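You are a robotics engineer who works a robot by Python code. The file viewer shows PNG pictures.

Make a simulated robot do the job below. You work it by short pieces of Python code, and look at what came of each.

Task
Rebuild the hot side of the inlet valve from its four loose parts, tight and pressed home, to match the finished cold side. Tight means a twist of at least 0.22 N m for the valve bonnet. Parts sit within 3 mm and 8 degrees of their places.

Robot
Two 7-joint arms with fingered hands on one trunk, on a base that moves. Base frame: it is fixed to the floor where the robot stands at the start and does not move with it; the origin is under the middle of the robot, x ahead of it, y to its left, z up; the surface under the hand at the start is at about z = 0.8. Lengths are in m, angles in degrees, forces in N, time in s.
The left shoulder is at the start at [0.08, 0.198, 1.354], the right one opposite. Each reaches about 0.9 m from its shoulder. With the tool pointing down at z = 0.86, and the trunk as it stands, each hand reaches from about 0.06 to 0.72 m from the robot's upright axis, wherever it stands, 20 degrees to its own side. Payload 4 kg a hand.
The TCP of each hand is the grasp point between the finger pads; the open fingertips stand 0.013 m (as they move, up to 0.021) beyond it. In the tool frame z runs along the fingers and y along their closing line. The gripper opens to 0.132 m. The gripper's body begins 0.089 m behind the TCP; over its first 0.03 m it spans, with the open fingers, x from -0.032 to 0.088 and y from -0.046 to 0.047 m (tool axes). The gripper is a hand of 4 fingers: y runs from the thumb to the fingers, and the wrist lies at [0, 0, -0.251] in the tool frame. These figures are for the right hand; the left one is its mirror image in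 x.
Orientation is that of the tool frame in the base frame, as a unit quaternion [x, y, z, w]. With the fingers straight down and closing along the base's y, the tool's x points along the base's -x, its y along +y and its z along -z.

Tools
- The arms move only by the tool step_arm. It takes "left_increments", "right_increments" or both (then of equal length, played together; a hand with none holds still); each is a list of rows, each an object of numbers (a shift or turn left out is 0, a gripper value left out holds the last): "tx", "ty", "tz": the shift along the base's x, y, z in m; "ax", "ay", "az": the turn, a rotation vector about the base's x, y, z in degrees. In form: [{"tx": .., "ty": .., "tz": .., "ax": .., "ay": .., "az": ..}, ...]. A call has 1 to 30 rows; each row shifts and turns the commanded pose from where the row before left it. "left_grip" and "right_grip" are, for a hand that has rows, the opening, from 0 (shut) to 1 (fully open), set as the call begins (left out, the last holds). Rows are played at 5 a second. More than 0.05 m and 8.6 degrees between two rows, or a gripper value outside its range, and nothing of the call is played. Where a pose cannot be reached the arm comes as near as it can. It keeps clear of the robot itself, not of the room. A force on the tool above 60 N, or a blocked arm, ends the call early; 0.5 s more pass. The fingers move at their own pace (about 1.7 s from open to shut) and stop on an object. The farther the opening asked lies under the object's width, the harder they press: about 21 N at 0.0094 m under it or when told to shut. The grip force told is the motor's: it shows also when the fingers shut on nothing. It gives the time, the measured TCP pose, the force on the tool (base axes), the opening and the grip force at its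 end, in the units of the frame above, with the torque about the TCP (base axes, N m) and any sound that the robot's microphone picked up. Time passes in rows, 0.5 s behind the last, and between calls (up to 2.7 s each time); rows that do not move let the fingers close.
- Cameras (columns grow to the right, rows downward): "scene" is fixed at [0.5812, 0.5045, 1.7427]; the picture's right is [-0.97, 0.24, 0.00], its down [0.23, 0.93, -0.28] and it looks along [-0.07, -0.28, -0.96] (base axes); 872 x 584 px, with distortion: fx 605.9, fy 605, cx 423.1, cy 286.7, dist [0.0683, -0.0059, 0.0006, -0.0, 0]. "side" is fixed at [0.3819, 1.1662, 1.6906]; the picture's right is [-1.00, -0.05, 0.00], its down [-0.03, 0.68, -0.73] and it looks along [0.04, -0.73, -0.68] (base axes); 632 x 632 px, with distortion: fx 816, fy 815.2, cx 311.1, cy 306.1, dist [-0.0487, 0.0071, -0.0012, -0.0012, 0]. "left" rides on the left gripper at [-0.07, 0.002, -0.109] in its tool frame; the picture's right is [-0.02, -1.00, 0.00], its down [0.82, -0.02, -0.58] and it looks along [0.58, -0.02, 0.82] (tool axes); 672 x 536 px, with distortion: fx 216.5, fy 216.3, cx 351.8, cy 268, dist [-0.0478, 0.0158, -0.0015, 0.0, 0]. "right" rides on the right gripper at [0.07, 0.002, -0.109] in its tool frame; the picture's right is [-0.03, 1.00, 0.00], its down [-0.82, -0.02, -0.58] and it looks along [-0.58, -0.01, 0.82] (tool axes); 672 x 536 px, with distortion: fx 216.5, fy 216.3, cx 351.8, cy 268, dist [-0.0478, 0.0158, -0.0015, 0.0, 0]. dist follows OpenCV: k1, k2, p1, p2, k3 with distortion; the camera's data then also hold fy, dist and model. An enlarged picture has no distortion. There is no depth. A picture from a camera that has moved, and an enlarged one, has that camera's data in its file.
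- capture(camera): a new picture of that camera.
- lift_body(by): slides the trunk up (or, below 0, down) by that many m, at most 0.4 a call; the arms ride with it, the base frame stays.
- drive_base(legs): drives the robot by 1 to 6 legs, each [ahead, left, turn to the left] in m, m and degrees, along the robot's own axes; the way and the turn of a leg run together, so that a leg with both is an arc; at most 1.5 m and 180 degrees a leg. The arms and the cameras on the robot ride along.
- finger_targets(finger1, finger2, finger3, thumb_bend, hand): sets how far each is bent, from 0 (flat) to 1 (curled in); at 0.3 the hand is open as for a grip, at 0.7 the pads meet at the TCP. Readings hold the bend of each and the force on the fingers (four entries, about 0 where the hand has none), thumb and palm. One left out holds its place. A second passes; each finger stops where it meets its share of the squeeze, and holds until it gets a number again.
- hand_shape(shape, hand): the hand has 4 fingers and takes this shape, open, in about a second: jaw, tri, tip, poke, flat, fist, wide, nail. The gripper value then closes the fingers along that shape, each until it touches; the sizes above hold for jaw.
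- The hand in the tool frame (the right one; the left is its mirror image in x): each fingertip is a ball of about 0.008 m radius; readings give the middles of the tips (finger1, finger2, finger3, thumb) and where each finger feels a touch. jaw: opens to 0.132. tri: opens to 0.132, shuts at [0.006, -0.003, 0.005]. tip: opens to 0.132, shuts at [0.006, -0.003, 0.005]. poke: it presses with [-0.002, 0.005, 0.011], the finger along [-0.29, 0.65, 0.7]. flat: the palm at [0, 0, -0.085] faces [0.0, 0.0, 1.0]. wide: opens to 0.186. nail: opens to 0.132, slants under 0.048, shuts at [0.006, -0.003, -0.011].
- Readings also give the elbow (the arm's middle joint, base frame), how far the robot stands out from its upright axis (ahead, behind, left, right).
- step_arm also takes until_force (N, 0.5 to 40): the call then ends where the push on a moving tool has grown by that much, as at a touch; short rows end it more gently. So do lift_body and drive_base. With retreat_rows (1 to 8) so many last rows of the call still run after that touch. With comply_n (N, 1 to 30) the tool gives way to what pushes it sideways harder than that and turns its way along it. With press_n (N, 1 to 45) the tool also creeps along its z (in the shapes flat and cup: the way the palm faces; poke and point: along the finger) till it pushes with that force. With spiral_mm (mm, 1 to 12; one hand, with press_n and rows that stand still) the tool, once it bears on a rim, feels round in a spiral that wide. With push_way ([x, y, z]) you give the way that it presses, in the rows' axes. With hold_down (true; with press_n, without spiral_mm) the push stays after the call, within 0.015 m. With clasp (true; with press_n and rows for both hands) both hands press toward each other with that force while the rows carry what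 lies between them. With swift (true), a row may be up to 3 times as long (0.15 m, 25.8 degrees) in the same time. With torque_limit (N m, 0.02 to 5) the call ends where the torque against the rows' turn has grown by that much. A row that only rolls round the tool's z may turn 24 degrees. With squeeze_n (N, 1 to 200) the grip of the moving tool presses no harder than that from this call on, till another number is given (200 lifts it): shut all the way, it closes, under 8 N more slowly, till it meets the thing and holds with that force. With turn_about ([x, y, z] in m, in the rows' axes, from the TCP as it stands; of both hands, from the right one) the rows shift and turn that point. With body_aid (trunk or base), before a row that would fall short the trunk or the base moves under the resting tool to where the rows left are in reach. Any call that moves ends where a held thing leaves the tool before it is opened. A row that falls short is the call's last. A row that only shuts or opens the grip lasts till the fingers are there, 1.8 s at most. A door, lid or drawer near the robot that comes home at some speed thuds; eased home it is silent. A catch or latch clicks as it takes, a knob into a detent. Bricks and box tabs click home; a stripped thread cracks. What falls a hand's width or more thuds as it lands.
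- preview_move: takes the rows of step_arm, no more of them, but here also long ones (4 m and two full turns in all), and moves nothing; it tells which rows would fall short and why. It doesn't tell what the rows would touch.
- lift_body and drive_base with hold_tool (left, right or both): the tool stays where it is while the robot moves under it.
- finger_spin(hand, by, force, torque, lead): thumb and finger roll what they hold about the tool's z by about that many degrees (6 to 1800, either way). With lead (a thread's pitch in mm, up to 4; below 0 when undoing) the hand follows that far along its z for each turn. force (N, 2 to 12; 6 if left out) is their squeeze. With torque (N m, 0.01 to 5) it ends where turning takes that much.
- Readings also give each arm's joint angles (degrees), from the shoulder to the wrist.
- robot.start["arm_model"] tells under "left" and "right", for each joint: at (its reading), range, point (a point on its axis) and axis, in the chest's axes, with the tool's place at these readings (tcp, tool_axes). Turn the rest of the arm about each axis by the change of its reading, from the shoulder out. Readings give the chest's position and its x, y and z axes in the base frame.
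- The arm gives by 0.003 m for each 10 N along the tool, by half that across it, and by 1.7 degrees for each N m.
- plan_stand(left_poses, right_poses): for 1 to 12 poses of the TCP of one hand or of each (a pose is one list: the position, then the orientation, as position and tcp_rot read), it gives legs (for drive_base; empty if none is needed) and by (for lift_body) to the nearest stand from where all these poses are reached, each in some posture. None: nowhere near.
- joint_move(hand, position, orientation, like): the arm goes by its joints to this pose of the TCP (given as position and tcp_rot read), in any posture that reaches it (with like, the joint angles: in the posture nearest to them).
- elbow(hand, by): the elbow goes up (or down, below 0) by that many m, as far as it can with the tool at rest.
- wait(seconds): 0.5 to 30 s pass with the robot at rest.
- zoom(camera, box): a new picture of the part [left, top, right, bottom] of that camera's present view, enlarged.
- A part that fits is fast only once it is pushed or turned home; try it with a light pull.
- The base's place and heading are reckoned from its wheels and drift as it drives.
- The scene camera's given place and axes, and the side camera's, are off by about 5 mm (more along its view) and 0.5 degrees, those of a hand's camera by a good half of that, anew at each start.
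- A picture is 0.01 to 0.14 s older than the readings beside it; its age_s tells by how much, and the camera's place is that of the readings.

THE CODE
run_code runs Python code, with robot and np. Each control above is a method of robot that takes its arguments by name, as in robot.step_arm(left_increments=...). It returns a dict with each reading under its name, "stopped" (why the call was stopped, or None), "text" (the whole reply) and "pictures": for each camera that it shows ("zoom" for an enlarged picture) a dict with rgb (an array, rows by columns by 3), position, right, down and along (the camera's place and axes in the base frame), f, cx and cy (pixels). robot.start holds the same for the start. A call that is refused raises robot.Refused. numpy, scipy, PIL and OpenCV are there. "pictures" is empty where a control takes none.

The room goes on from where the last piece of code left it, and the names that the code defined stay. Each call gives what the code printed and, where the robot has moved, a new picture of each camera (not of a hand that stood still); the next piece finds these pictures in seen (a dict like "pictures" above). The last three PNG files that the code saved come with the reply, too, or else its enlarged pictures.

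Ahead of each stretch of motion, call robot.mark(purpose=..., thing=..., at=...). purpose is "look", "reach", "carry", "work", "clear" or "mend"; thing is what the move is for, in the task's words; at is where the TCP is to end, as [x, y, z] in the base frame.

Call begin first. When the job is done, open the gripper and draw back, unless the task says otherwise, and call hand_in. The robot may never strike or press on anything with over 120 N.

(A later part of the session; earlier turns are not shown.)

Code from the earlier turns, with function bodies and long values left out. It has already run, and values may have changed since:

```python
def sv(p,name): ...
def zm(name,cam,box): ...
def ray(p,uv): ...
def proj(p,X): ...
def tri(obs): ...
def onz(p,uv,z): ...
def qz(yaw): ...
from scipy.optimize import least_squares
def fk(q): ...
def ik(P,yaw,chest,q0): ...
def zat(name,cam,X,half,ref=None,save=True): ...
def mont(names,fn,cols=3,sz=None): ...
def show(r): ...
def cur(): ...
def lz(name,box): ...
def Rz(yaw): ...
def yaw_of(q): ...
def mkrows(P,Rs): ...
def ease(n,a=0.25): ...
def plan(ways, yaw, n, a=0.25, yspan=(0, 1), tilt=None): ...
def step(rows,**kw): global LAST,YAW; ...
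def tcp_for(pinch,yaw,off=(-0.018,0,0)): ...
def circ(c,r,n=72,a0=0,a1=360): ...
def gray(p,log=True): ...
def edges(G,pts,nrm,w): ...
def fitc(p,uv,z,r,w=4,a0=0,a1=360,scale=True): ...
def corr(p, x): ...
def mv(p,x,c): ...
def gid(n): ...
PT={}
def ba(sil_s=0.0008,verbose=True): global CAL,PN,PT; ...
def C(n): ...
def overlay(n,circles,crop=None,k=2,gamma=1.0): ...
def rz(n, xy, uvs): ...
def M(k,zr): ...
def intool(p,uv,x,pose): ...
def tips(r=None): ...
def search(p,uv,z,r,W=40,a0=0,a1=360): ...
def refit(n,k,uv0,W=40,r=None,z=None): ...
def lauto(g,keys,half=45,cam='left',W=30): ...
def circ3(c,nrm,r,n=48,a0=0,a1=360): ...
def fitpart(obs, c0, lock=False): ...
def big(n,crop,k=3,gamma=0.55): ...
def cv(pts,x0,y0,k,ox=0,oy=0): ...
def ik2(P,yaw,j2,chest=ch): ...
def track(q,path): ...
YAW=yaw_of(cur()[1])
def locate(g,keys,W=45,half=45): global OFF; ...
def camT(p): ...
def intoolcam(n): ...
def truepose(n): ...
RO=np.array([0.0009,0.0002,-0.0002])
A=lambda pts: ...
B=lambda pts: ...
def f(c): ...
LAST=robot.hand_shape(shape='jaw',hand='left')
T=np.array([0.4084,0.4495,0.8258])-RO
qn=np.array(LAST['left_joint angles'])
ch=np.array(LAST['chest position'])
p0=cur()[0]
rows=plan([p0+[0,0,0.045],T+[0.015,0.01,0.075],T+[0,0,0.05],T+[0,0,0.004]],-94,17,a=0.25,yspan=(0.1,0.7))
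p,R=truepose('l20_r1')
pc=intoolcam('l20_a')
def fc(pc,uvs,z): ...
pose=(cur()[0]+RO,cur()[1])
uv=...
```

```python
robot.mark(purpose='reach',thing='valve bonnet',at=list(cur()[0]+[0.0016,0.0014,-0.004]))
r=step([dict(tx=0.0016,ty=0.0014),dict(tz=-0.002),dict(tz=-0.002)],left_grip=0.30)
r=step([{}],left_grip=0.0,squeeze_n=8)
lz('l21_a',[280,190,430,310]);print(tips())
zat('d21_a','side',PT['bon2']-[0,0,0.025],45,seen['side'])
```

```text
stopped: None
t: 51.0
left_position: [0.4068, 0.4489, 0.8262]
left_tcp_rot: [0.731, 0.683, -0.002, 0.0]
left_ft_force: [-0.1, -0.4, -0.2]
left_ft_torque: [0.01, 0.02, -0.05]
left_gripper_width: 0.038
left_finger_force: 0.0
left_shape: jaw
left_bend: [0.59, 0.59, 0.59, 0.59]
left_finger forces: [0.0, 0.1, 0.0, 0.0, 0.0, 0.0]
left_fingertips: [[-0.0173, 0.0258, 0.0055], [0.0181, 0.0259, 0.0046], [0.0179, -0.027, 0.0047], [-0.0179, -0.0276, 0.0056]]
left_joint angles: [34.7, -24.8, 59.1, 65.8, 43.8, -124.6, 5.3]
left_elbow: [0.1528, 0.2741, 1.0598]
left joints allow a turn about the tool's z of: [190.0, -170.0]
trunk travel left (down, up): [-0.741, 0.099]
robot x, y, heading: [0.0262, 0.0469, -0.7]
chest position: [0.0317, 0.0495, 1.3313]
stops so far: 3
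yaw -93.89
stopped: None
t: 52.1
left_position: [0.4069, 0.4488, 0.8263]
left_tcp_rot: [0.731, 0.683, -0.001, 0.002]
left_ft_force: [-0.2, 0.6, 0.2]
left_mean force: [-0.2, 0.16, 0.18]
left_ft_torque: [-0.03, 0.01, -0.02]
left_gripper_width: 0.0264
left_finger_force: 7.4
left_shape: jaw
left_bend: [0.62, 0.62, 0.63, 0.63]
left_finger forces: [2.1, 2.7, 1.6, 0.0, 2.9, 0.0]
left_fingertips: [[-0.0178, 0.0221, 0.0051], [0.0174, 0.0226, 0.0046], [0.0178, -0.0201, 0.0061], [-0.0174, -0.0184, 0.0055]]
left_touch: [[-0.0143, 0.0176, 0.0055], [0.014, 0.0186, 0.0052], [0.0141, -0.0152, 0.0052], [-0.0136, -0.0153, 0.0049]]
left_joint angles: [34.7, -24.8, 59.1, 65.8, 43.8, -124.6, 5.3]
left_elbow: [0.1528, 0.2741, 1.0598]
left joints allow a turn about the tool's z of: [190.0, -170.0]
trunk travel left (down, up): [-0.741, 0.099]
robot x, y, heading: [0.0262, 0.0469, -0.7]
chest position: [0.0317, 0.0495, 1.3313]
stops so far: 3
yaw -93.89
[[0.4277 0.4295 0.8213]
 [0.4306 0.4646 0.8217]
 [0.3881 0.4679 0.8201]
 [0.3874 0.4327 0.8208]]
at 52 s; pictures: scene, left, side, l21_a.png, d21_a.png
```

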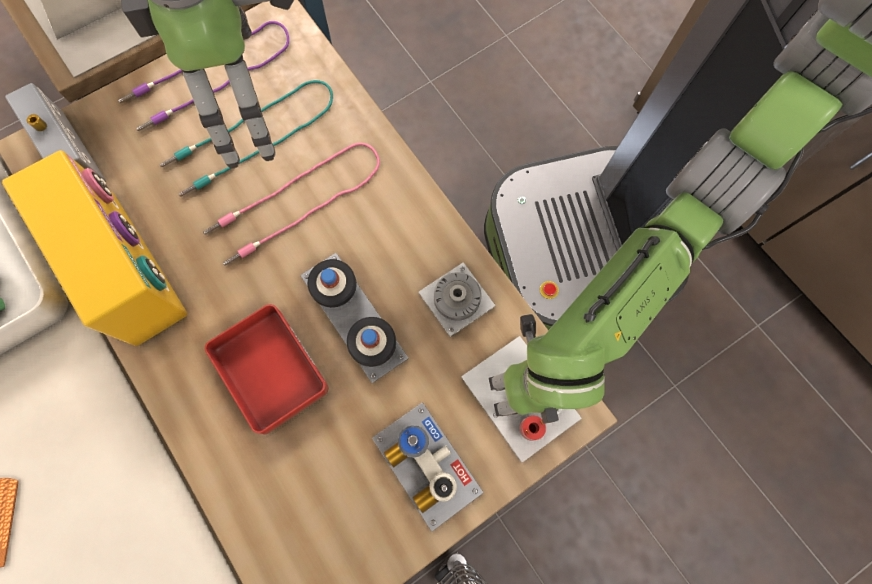

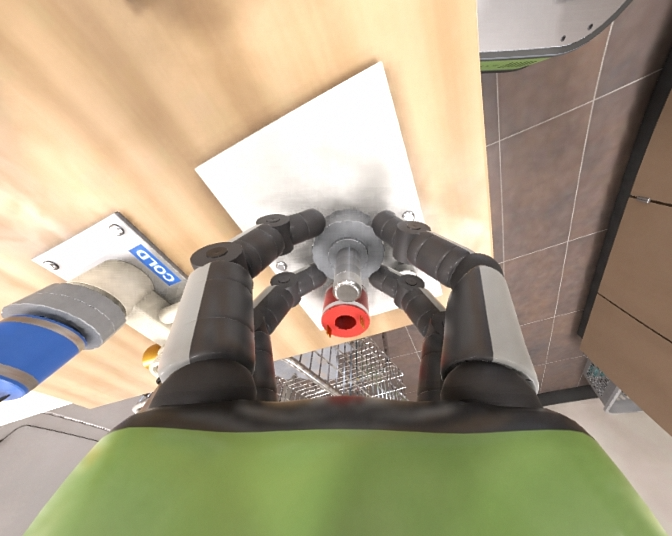

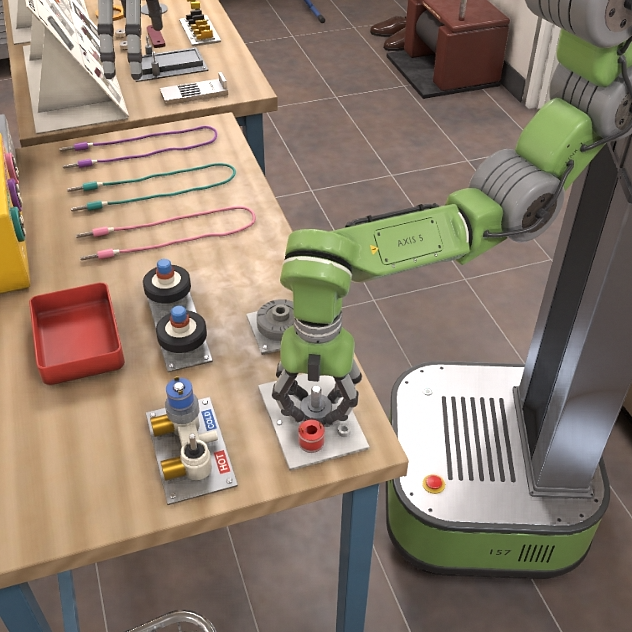

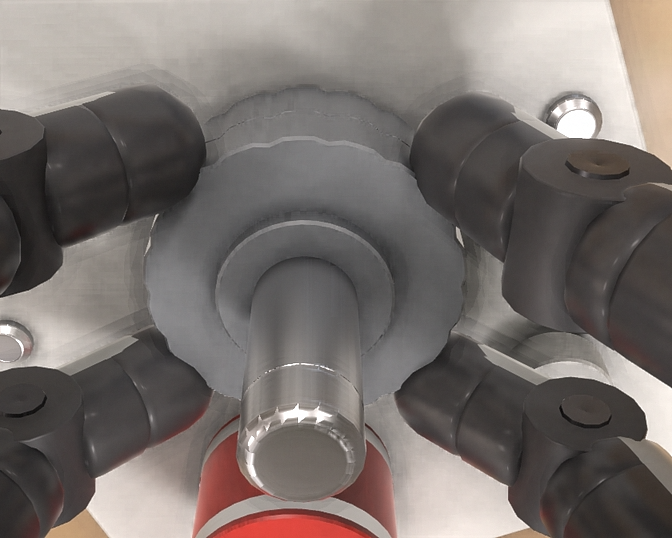

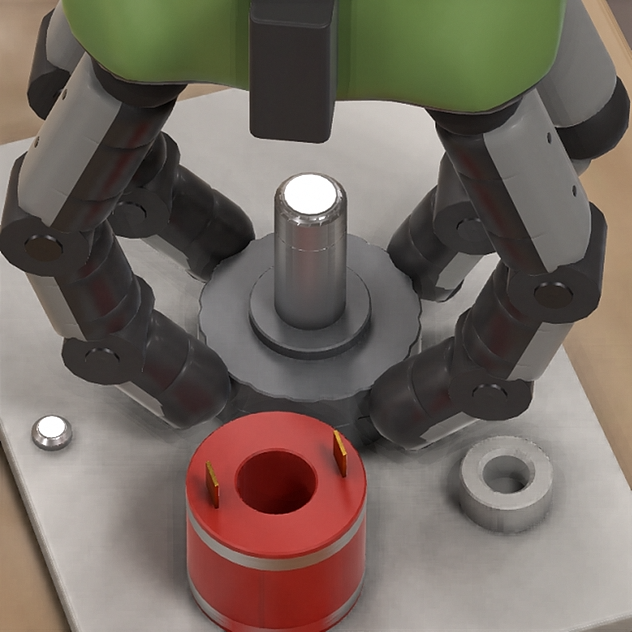

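```python
p0=cur()[0]
T=np.array([0.5604,0.5468,0.903])-Rz(-90).apply([0.0008,0.0015,0])-RO
rows=plan([p0+[0,0,0.055],p0+[0.04,0.025,0.085],T+[-0.02,-0.012,0.008],T],-90,16,a=0.3)
robot.mark(purpose='carry',thing='valve bonnet',at=list(T))
r=step(rows+[{}],left_grip=0.0,squeeze_n=10)
lz('l22_a',[270,160,440,310]);print(tips())
zat('d22_a','side',[0.5604,0.5468,0.89],55,seen['side'])
```

```text
stopped: None
t: 55.7
left_position: [0.5575, 0.5471, 0.9004]
left_tcp_rot: [0.707, 0.707, -0.001, -0.003]
left_ft_force: [0.4, -0.3, -0.5]
left_ft_torque: [0.04, 0.01, 0.0]
left_gripper_width: 0.025
left_finger_force: 10.2
left_shape: jaw
left_bend: [0.63, 0.63, 0.64, 0.63]
left_finger forces: [9.0, 9.1, 8.9, 0.1, 8.8, 0.0]
left_fingertips: [[-0.0183, 0.0212, 0.0036], [0.0182, 0.0205, 0.0053], [0.0185, -0.018, 0.0043], [-0.0193, -0.0178, 0.0055]]
left_touch: [[-0.0155, 0.0156, 0.0045], [0.0139, 0.0164, 0.0045], [0.0155, -0.0141, 0.0041], [-0.015, -0.0136, 0.0047]]
left_joint angles: [33.8, 22.3, 44.3, 32.4, 42.2, -122.7, 8.7]
left_elbow: [0.2979, 0.3703, 1.1431]
left joints allow a turn about the tool's z of: [190.0, -170.0]
trunk travel left (down, up): [-0.741, 0.099]
robot x, y, heading: [0.0262, 0.0469, -0.7]
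chest position: [0.0311, 0.0502, 1.3315]
stops so far: 3
yaw -90.0
[[0.5787 0.5288 0.8966]
 [0.578  0.5653 0.895 ]
 [0.5395 0.5656 0.8963]
 [0.5397 0.5278 0.8949]]
at 56 s; pictures: scene, left, side, l22_a.png, d22_a.png
```

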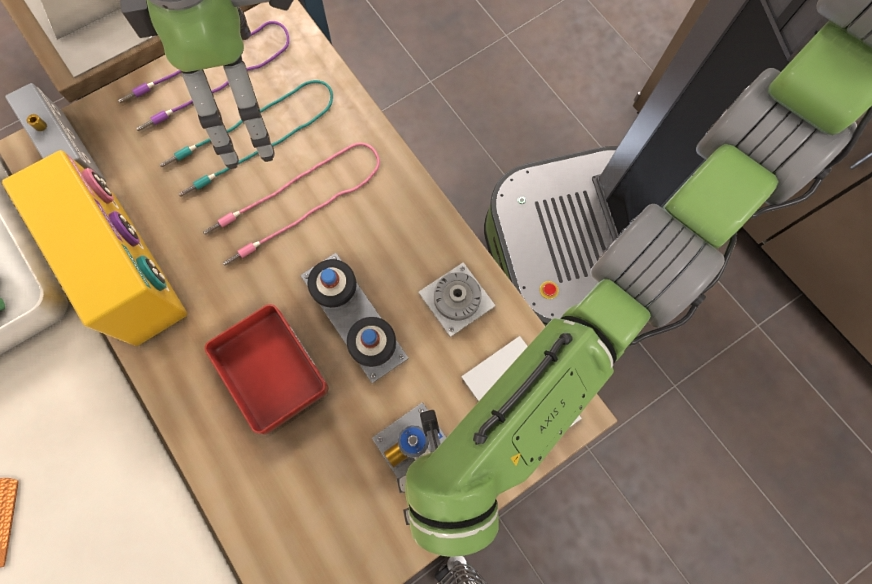

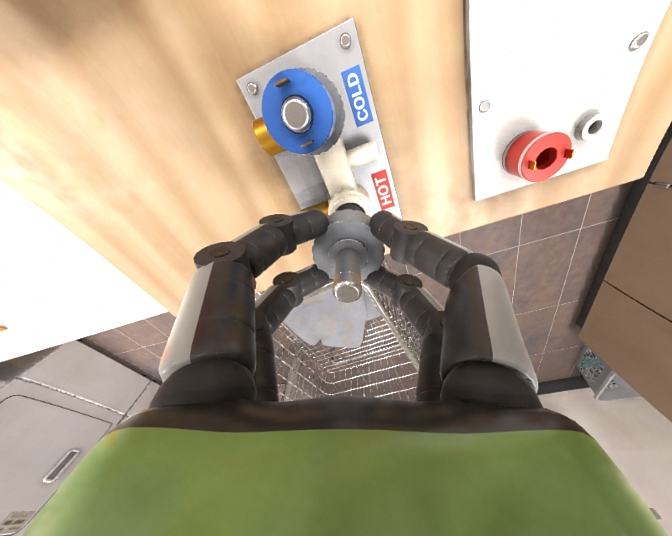

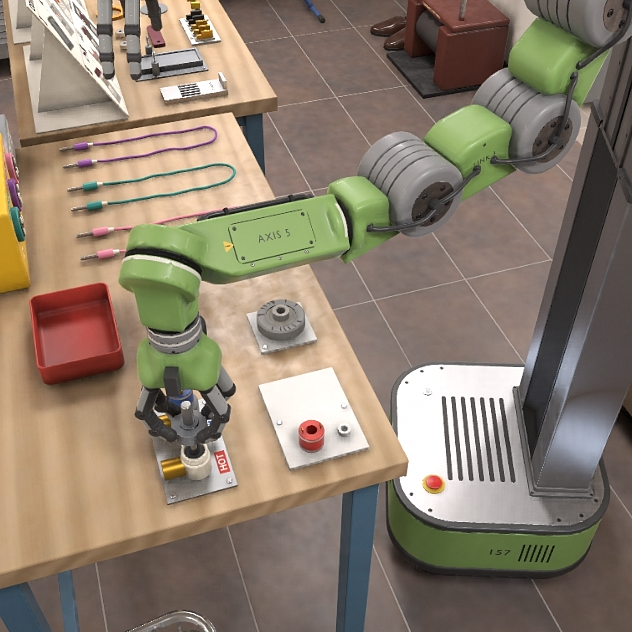

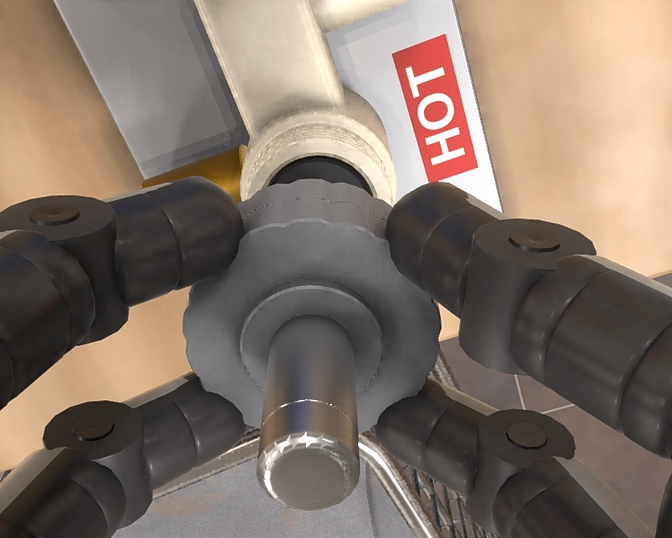

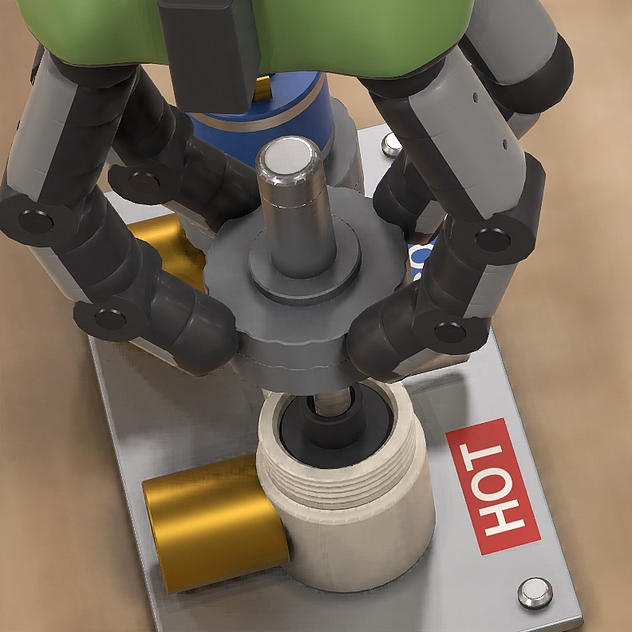

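```python
OFF=np.zeros(6);x=locate(22,['v1','v2','cold','r2','coil'],W=45)
def bonnet(ln,dn,tl,td,zt,cl,cd):
    tl=refit(ln,'bon2',np.array(tl,float),8,z=zt)[0];td=refit(dn,'bon2',np.array(td,float),6,z=zt)[0]
    top,e=tri([(C(ln),tl),(C(dn),td)]);print('tube top',top,e)
    zc=top[2]-0.0335
    a=fitc(C(ln),search(C(ln),np.array(cl,float),zc,0.0118,8),zc,0.0118,w=3);b=fitc(C(dn),search(C(dn),np.array(cd,float),zc,0.0118,8),zc,0.0118,w=3)
    print(a,b);col,e=tri([(C(ln),a[0]),(C(dn),b[0])]);print('collar',col,e)
    ax=(top-col)/np.linalg.norm(top-col);print('lean deg',np.degrees(ax[:2]),'mouth',top-0.053*ax)
    mont([overlay(ln,[(onz(C(ln),a[0],zc),a[1]),(top,0.005)],(200,240,430,520),3),overlay(dn,[(onz(C(dn),b[0],zc),b[1]),(top,0.005)],(200,110,420,350),3)],'m2.png',2)
    return top,ax
top,ax=bonnet('l22_a','d22_a',(307,478),(289,156),0.934,(312,343),(305,256))
p,R=truepose('l22_v1');print('true tcp',p,p-cur()[0],'tool z',R.apply([0,0,-1]),'axis in tool at grip',R.inv().apply(top-0.039*ax-p))
pl=tri([(C('d19_a'),refit('d19_a','plu',np.array([310,234.]),5,z=0.8737)[0]),(C('d19_a'),(0,0))][:1]*1+[(dict(position=np.array([0,0,0.]),right=np.array([1,0,0.]),down=np.array([0,1,0.]),along=np.array([0,0,1.]),f=1,cx=0,cy=0),(0.5604/0.8737,0.5468/0.8737))])
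```

```text
l22_v1 shift px [9.  3.2] r 2.59 e 0.26 at [0.5647 0.4355 0.8067]
l22_v2 shift px [9.2 2.7] r 2.74 e 0.34 at [0.6338 0.4622 0.8067]
l22_cold shift px [15.8  9.2] r 5.22 e 0.56 at [0.5858 0.478  0.8885]
l22_r2 shift px [6.5 0.6] r 2.77 e 0.47 at [0.4579 0.4682 0.809 ]
l22_coil shift px [ 9.4 -1.1] r 7.48 e 0.25 at [0.4121 0.4991 0.8337]
l22_v1 shift px [ 0. -0.] r 2.59 e 0.25 at [0.5657 0.4353 0.8067]
l22_v2 shift px [ 0.1 -1.7] r 2.75 e 0.3 at [0.6348 0.4618 0.8067]
l22_cold shift px [0.3 1.2] r 5.22 e 0.53 at [0.587  0.4775 0.8885]
l22_r2 shift px [-1.8  0.5] r 2.77 e 0.47 at [0.459  0.4682 0.809 ]
l22_coil shift px [ 1.  -0.6] r 7.49 e 0.24 at [0.4132 0.4991 0.8337]
hand is really at reading + [ 1.36 -0.45  0.16] mm, turn [ 0.14  0.05 -0.14] res px [-0.   0.  -0.1  1.7 -0.3 -1.1  1.8 -0.4 -1.1  0.6]
l22_a shift px [-0.6 -0.3] r 5.04 e 1.08 at [0.562  0.5464 0.934 ]
d22_a shift px [-2.  -1.8] r 5.17 e 0.25 at [0.5619 0.5454 0.934 ]
tube top [0.5619 0.5459 0.9345] [np.float64(0.1), np.float64(0.1)]
(array([311.1289, 347.8696]), np.float64(0.011950977440342988), 0.41139651848637815) (array([304.0298, 254.1559]), np.float64(0.011980248681490405), 0.3105777422498278)
collar [0.5615 0.5465 0.9019] [np.float64(0.1), np.float64(0.1)]
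lean deg [ 0.6405 -1.038 ] mouth [0.5613 0.5468 0.8816]
true tcp [0.5603 0.5465 0.9009] [ 0.0028 -0.0006  0.0005] tool z [ 0.0071 -0.0066  1.    ] axis in tool at grip [0.     0.0012 0.0053]
d19_a shift px [-1.2 -2.2] r 2.51 e 0.45 at [0.5604 0.5462 0.8737]
at 56 s; pictures: m1.png, m2.png
```

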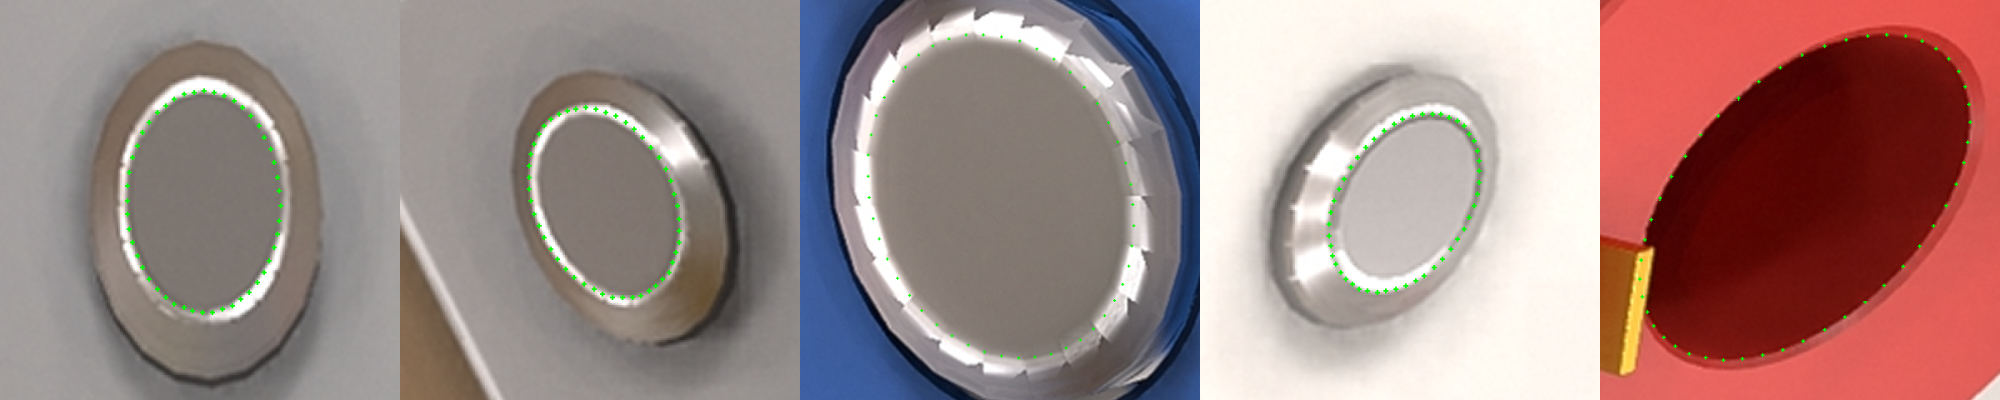

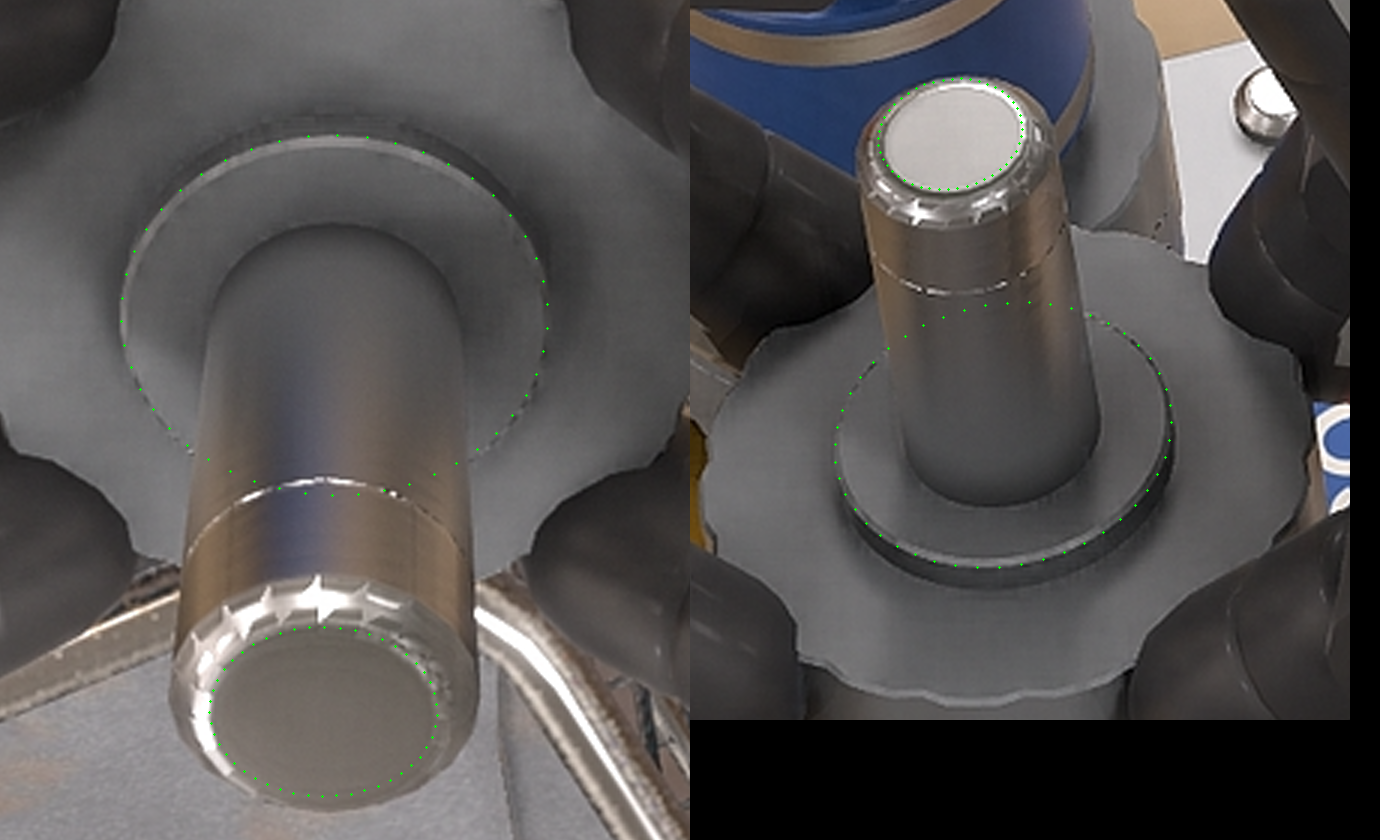

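```python
robot.mark(purpose='carry',thing='valve bonnet',at=list(cur()[0]+[-0.001,0,-0.040]))
rows=[dict(tx=-0.0011,ty=0.0,tz=-0.004,ax=-0.6,ay=-0.5)]+[dict(tz=-0.005)]*2+[dict(tz=-0.004)]*5+[dict(tz=-0.002)]*6
r=step(rows,until_force=3)
lz('l23_a',[270,160,440,310]);print(tips())
zat('d23_a','side',[0.5604,0.5468,0.86],55,seen['side'])
```

```text
stopped: stopped in row 14 (left hand): the force on the tool changed by as much as was asked; the commanded pose now lies on the row's line, as far along as the tool got
t: 59.2
left_position: [0.5583, 0.5472, 0.8593]
left_tcp_rot: [0.708, 0.706, -0.001, 0.004]
left_ft_force: [-0.3, -1.3, 1.2]
left_ft_torque: [0.01, 0.05, 0.0]
left_gripper_width: 0.0252
left_finger_force: 10.4
left_shape: jaw
left_bend: [0.63, 0.63, 0.64, 0.63]
left_finger forces: [9.6, 10.2, 9.3, 0.1, 10.1, 0.0]
left_fingertips: [[-0.0183, 0.0212, 0.0036], [0.0175, 0.0199, 0.004], [0.0177, -0.019, 0.0037], [-0.0193, -0.0178, 0.0055]]
left_touch: [[-0.0152, 0.0158, 0.0038], [0.0146, 0.016, 0.0048], [0.0151, -0.0142, 0.0036], [-0.0146, -0.0152, 0.005]]
left_joint angles: [34.3, 23.7, 37.8, 32.3, 38.5, -114.6, 3.7]
left_elbow: [0.2991, 0.3759, 1.1291]
left joints allow a turn about the tool's z of: [180.0, -170.0]
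trunk travel left (down, up): [-0.741, 0.099]
robot x, y, heading: [0.0262, 0.0469, -0.7]
chest position: [0.0306, 0.0497, 1.3315]
stops so far: 3
stopped in row 14 (left hand): the force on the tool changed by as much as was asked; the commanded pose now lies on the row's line, as far along as the tool got
yaw -90.16
[[0.5795 0.5288 0.8559]
 [0.5783 0.5646 0.8553]
 [0.5394 0.5649 0.8554]
 [0.5405 0.5279 0.8539]]
at 59 s; pictures: scene, left, side, l23_a.png, d23_a.png
```

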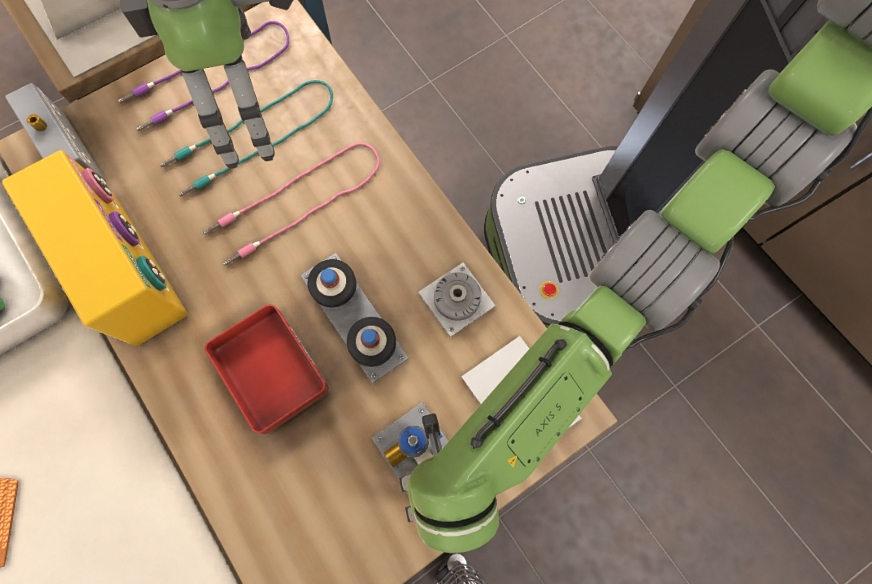

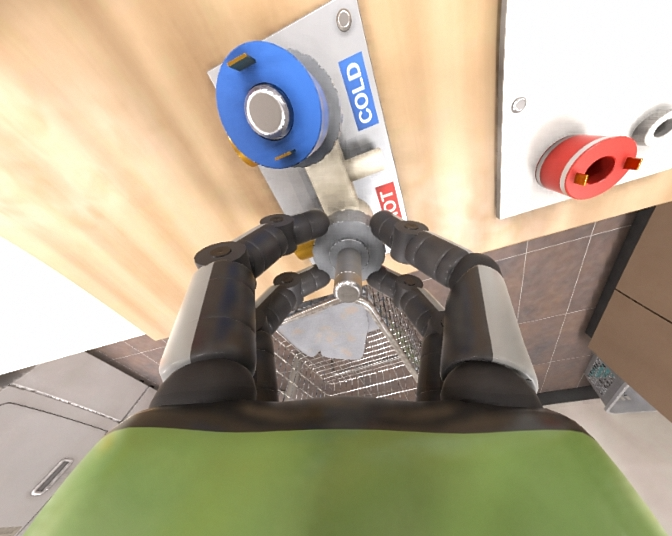

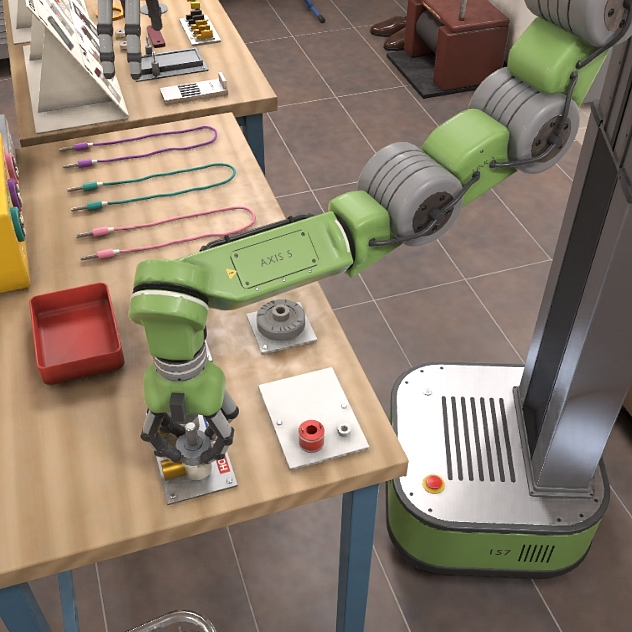

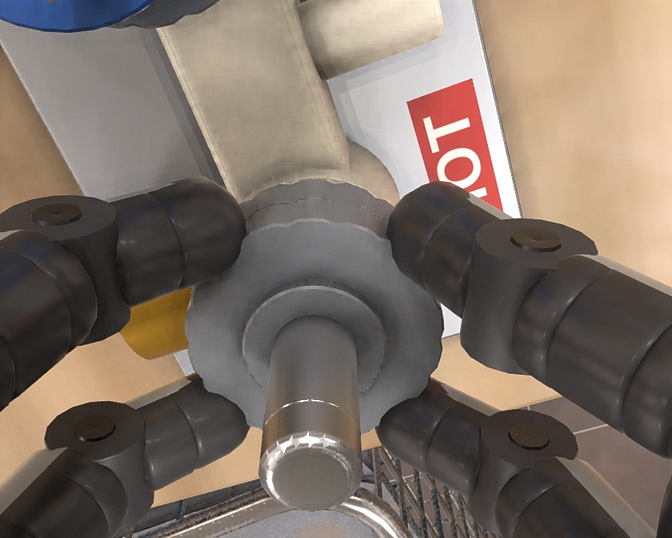

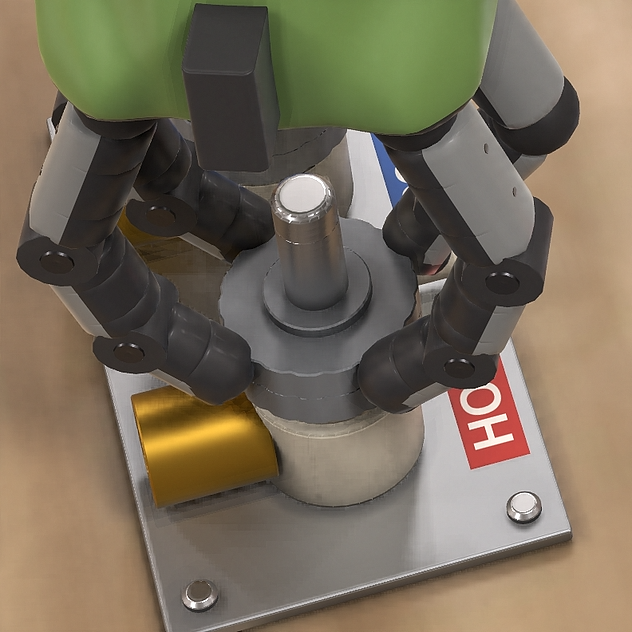

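```python
OFF=np.zeros(6);x=locate(23,['v1','cold','r2','coil'],W=45)
top,ax=bonnet('l23_a','d23_a',(309,478),(302,193),0.893,(314,346),(317,285))
p,R=truepose('l23_v1');print('true tcp',p,p-cur()[0],'tool z',R.apply([0,0,-1]),'axis in tool at grip',R.inv().apply(top-0.039*ax-p))
print('cold coil top',rz('d0_cold',PT['cold'],[(191,228),(396,240),(300,324),(290,165),(230,305),(365,300)]))
def clear(yaw,yb,zb):
    dip=np.interp(yb,[20,31.5],[35,45.6]);pip=np.interp(yb,[20,31.5],[47.5,53]);zd=np.interp(yb,[20,31.5],[16,18]);zp_=np.interp(yb,[20,31.5],[46,52])
    K=np.array([[yb,0],[dip,zd],[pip,zp_],[37,90]]);pts=np.concatenate([np.linspace(K[i],K[i+1],12) for i in range(3)])
    c=(PT['cold'][:2]-PT['hole'][:2])*1000;u=c/np.linalg.norm(c);best=1e9
    for sx in(-21,-15,15,21):
        for sy in(-1,1):
            W=Rz(yaw).apply(np.c_[np.full(len(pts),sx),sy*pts[:,0],0*pts[:,0]])[:,:2];z=pts[:,1]+zb*1000
            for cc,rr,zt in((c,17,883.5),(c,22,852.5),(c-11.5*u,3,890),(c,7,888.5)):
                d=np.hypot(np.maximum(np.linalg.norm(W-cc,axis=1)-rr,0),np.maximum(z-zt,0))-9.5;best=min(best,d.min())
    return round(best,1)
for y in range(20,-165,-10): print(y,clear(y,20,0.8545),clear(y,20,0.8497),clear(y,26,0.8497))
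```

```text
l23_v1 shift px [ 7.5 10.4] r 2.58 e 0.42 at [0.5651 0.4359 0.8067]
l23_cold shift px [20.9 15.9] r 5.1 e 0.66 at [0.586  0.4781 0.8885]
l23_r2 shift px [0.4 5.4] r 2.76 e 0.23 at [0.4585 0.4686 0.809 ]
l23_coil shift px [2.6 2.7] r 7.47 e 0.24 at [0.4128 0.4995 0.8337]
l23_v1 shift px [-0.2 -0.8] r 2.59 e 0.42 at [0.5658 0.4353 0.8067]
l23_cold shift px [1.4 0.3] r 5.07 e 0.83 at [0.5869 0.4775 0.8885]
l23_r2 shift px [-2.4  0.4] r 2.77 e 0.25 at [0.459  0.4682 0.809 ]
l23_coil shift px [1.1 0.2] r 7.5 e 0.23 at [0.4132 0.4992 0.8337]
hand is really at reading + [ 0.99 -0.58  0.26] mm, turn [ 0.02  0.1  -0.11] res px [ 0.4  0.9 -0.7 -0.2  2.5 -0.3 -1.2 -0.3]
l23_a shift px [-0.2  0.4] r 5.03 e 1.1 at [0.5611 0.5463 0.893 ]
d23_a shift px [-0.6 -0.7] r 5.19 e 0.29 at [0.5606 0.5459 0.893 ]
tube top [0.5608 0.5461 0.8932] [np.float64(0.3), np.float64(0.3)]
(array([313.5755, 348.7652]), np.float64(0.011973965439565734), 0.4478376900278452) (array([316.6251, 286.1235]), np.float64(0.011969561303306954), 0.5229919931623812)
collar [0.5607 0.5465 0.8605] [np.float64(0.2), np.float64(0.2)]
lean deg [ 0.2895 -0.6517] mouth [0.5606 0.5467 0.8402]
true tcp [0.5599 0.5465 0.8592] [ 0.0016 -0.0007 -0.0001] tool z [-0.001   0.0063  1.    ] axis in tool at grip [0.0001 0.0007 0.005 ]
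cold coil top (array([0.0173, 0.8833]), array([ 0.23, -0.19,  0.42,  0.05, -1.36,  0.85]))
20 8.7 7.0 4.7
10 4.8 3.0 0.3
0 2.1 0.2 -2.4
-10 1.8 0.4 -1.7
-20 5.0 4.2 3.0
-30 10.7 10.4 8.5
-40 14.9 13.8 12.9
-50 17.9 17.7 17.7
-60 21.6 21.5 22.8
-70 25.0 24.9 27.2
-80 20.8 20.7 21.7
-90 17.3 16.9 16.8
-100 14.3 13.1 12.0
-110 9.4 9.0 7.8
-120 4.1 3.2 1.8
-130 1.6 0.1 -2.2
-140 2.5 0.6 -2.0
-150 5.4 3.6 0.9
-160 8.7 7.0 4.7
at 59 s; pictures: m1.png, m2.png
```

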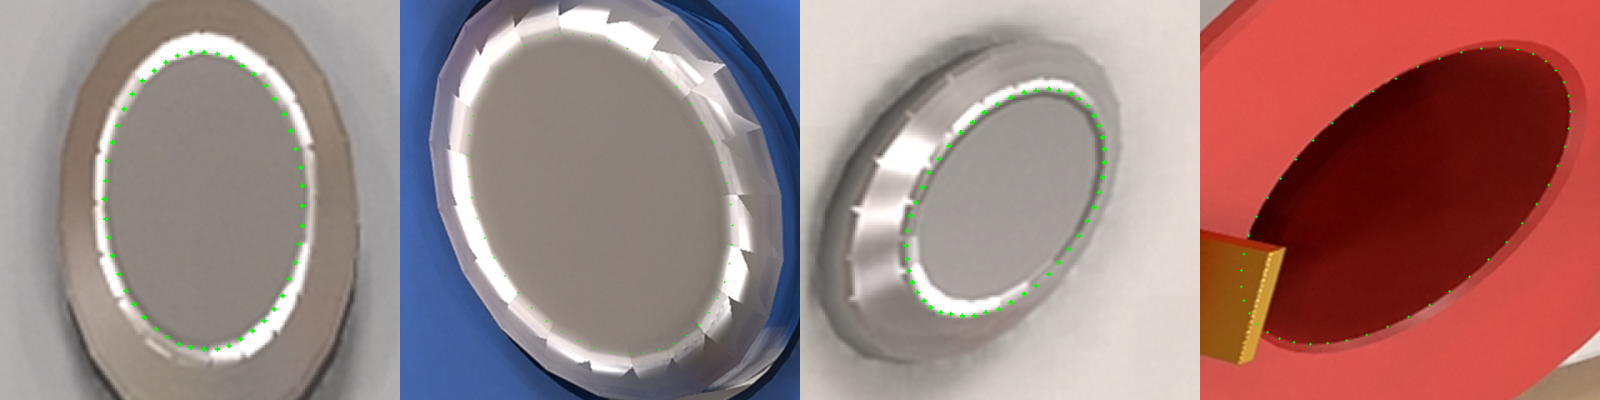

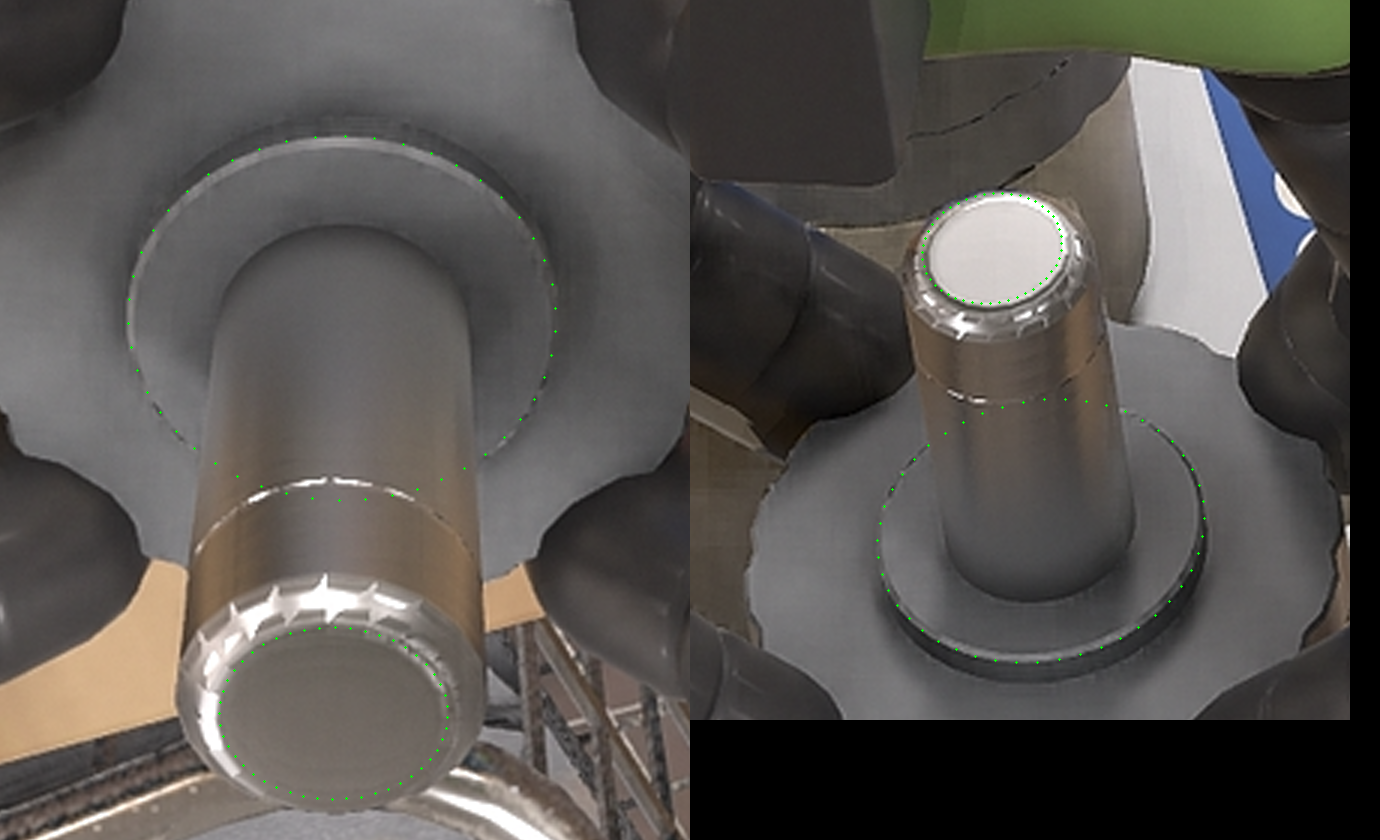

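```python
def turn(d,n):
    s=np.diff(ease(n,0.25));return [dict(az=float(d*u)) for u in s]
def brief(r): print('  z',r['left_position'],'yaw',round(YAW,1),'F',r['left_ft_force'],'T',r['left_ft_torque'],'ff',r['left_finger forces'],'w',r['left_gripper_width'],'|',r['stopped'],[l for l in r['text'].split('\n') if not l.startswith(('left','right','t:','trunk','robot x','stands','chest','stops so'))])
def qstep(rows,**kw):
    global LAST,YAW
    r=robot.step_arm(left_increments=rows,**kw);LAST=r
    YAW+=sum(x.get('az',0) for x in rows);YAW=YAW+((yaw_of(r['left_tcp_rot'])-YAW+180)%360-180);brief(r);return r
robot.mark(purpose='work',thing='valve bonnet',at=list(cur()[0]))
r=qstep(turn(70,5),press_n=3,torque_limit=0.15)
if r['stopped'] is None:
    r=qstep(turn(-119-YAW,7),press_n=4,torque_limit=0.15)
lz('l24_a',[270,160,440,310])
zat('d24_a','side',[0.5604,0.5468,0.86],55,seen['side'])
```

```text
z [0.5581, 0.5459, 0.8597] yaw -82.0 F [0.1, -1.6, 0.3] T [0.03, 0.0, 0.0] ff [12.6, 12.2, 10.0, 0.1, 10.2, 0.1] w 0.0255 | stopped in row 3 (left hand): the torque grew by the amount asked; the commanded pose is now the measured one ['stopped in row 3 (left hand): the torque grew by the amount asked; the commanded pose is now the measured one']
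at 60 s; pictures: scene, left, side, l24_a.png, d24_a.png
```

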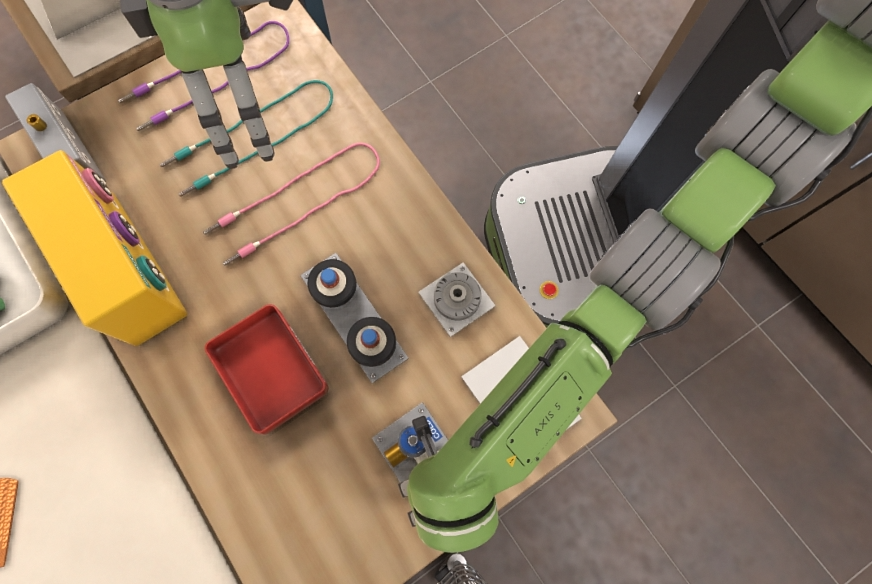

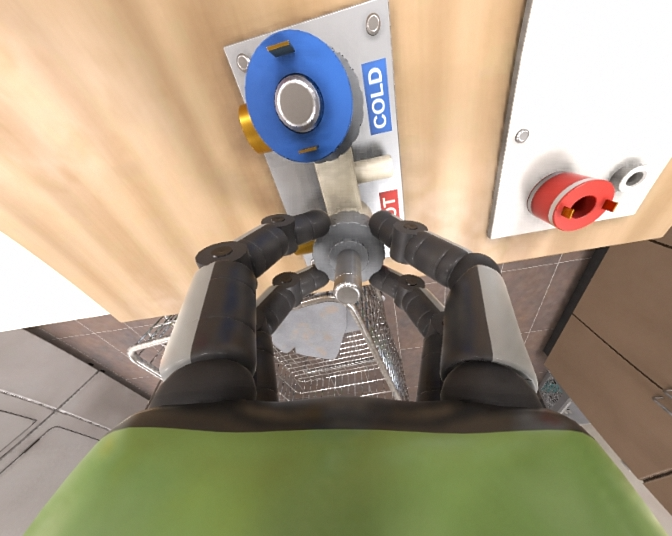

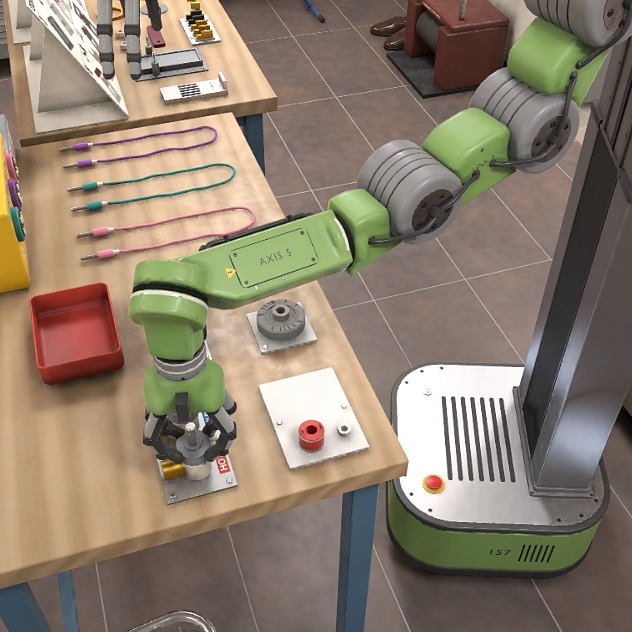

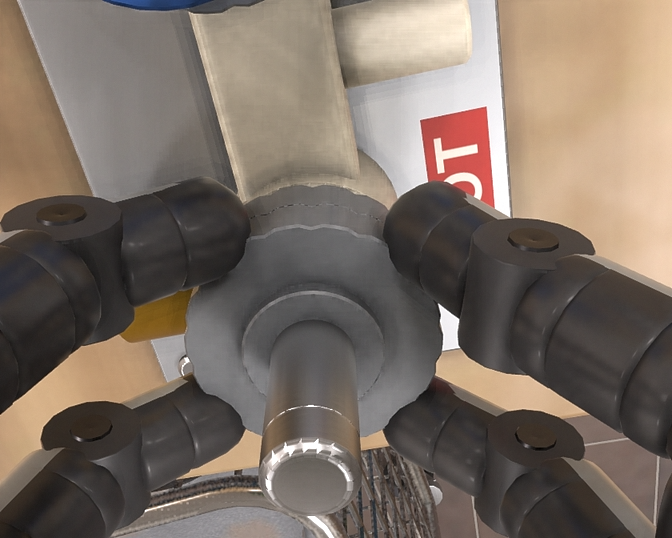

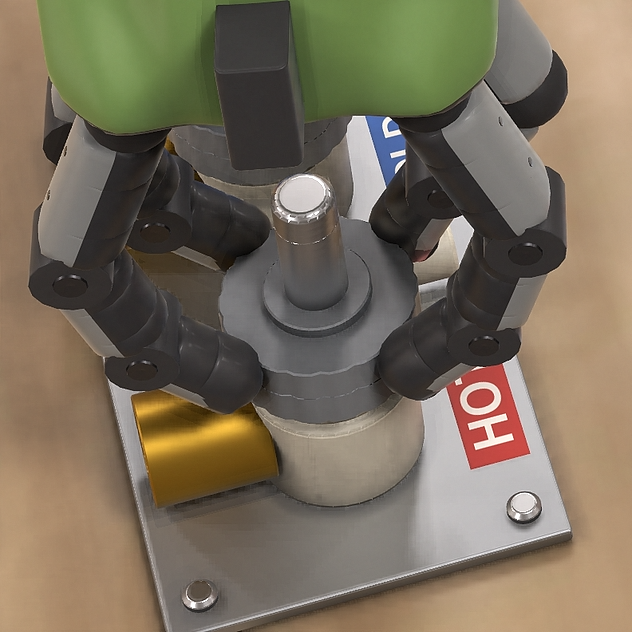

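```python
r=qstep(turn(-119-YAW,5),press_n=3,torque_limit=0.15)
lz('l25_a',[270,160,440,310])
zat('d25_a','side',[0.5604,0.5468,0.86],55,seen['side'])
mont([big(n,(200,150,440,450),3,0.8) for n in('d23_a','d24_a','d25_a')],'m1.png',3)
```

```text
z [0.5584, 0.5464, 0.8586] yaw -119.1 F [0.0, -0.5, 2.4] T [0.05, 0.0, 0.07] ff [11.9, 12.6, 9.6, 0.1, 10.6, 0.0] w 0.0255 | None []
at 62 s; pictures: scene, left, side, l25_a.png, d25_a.png
```

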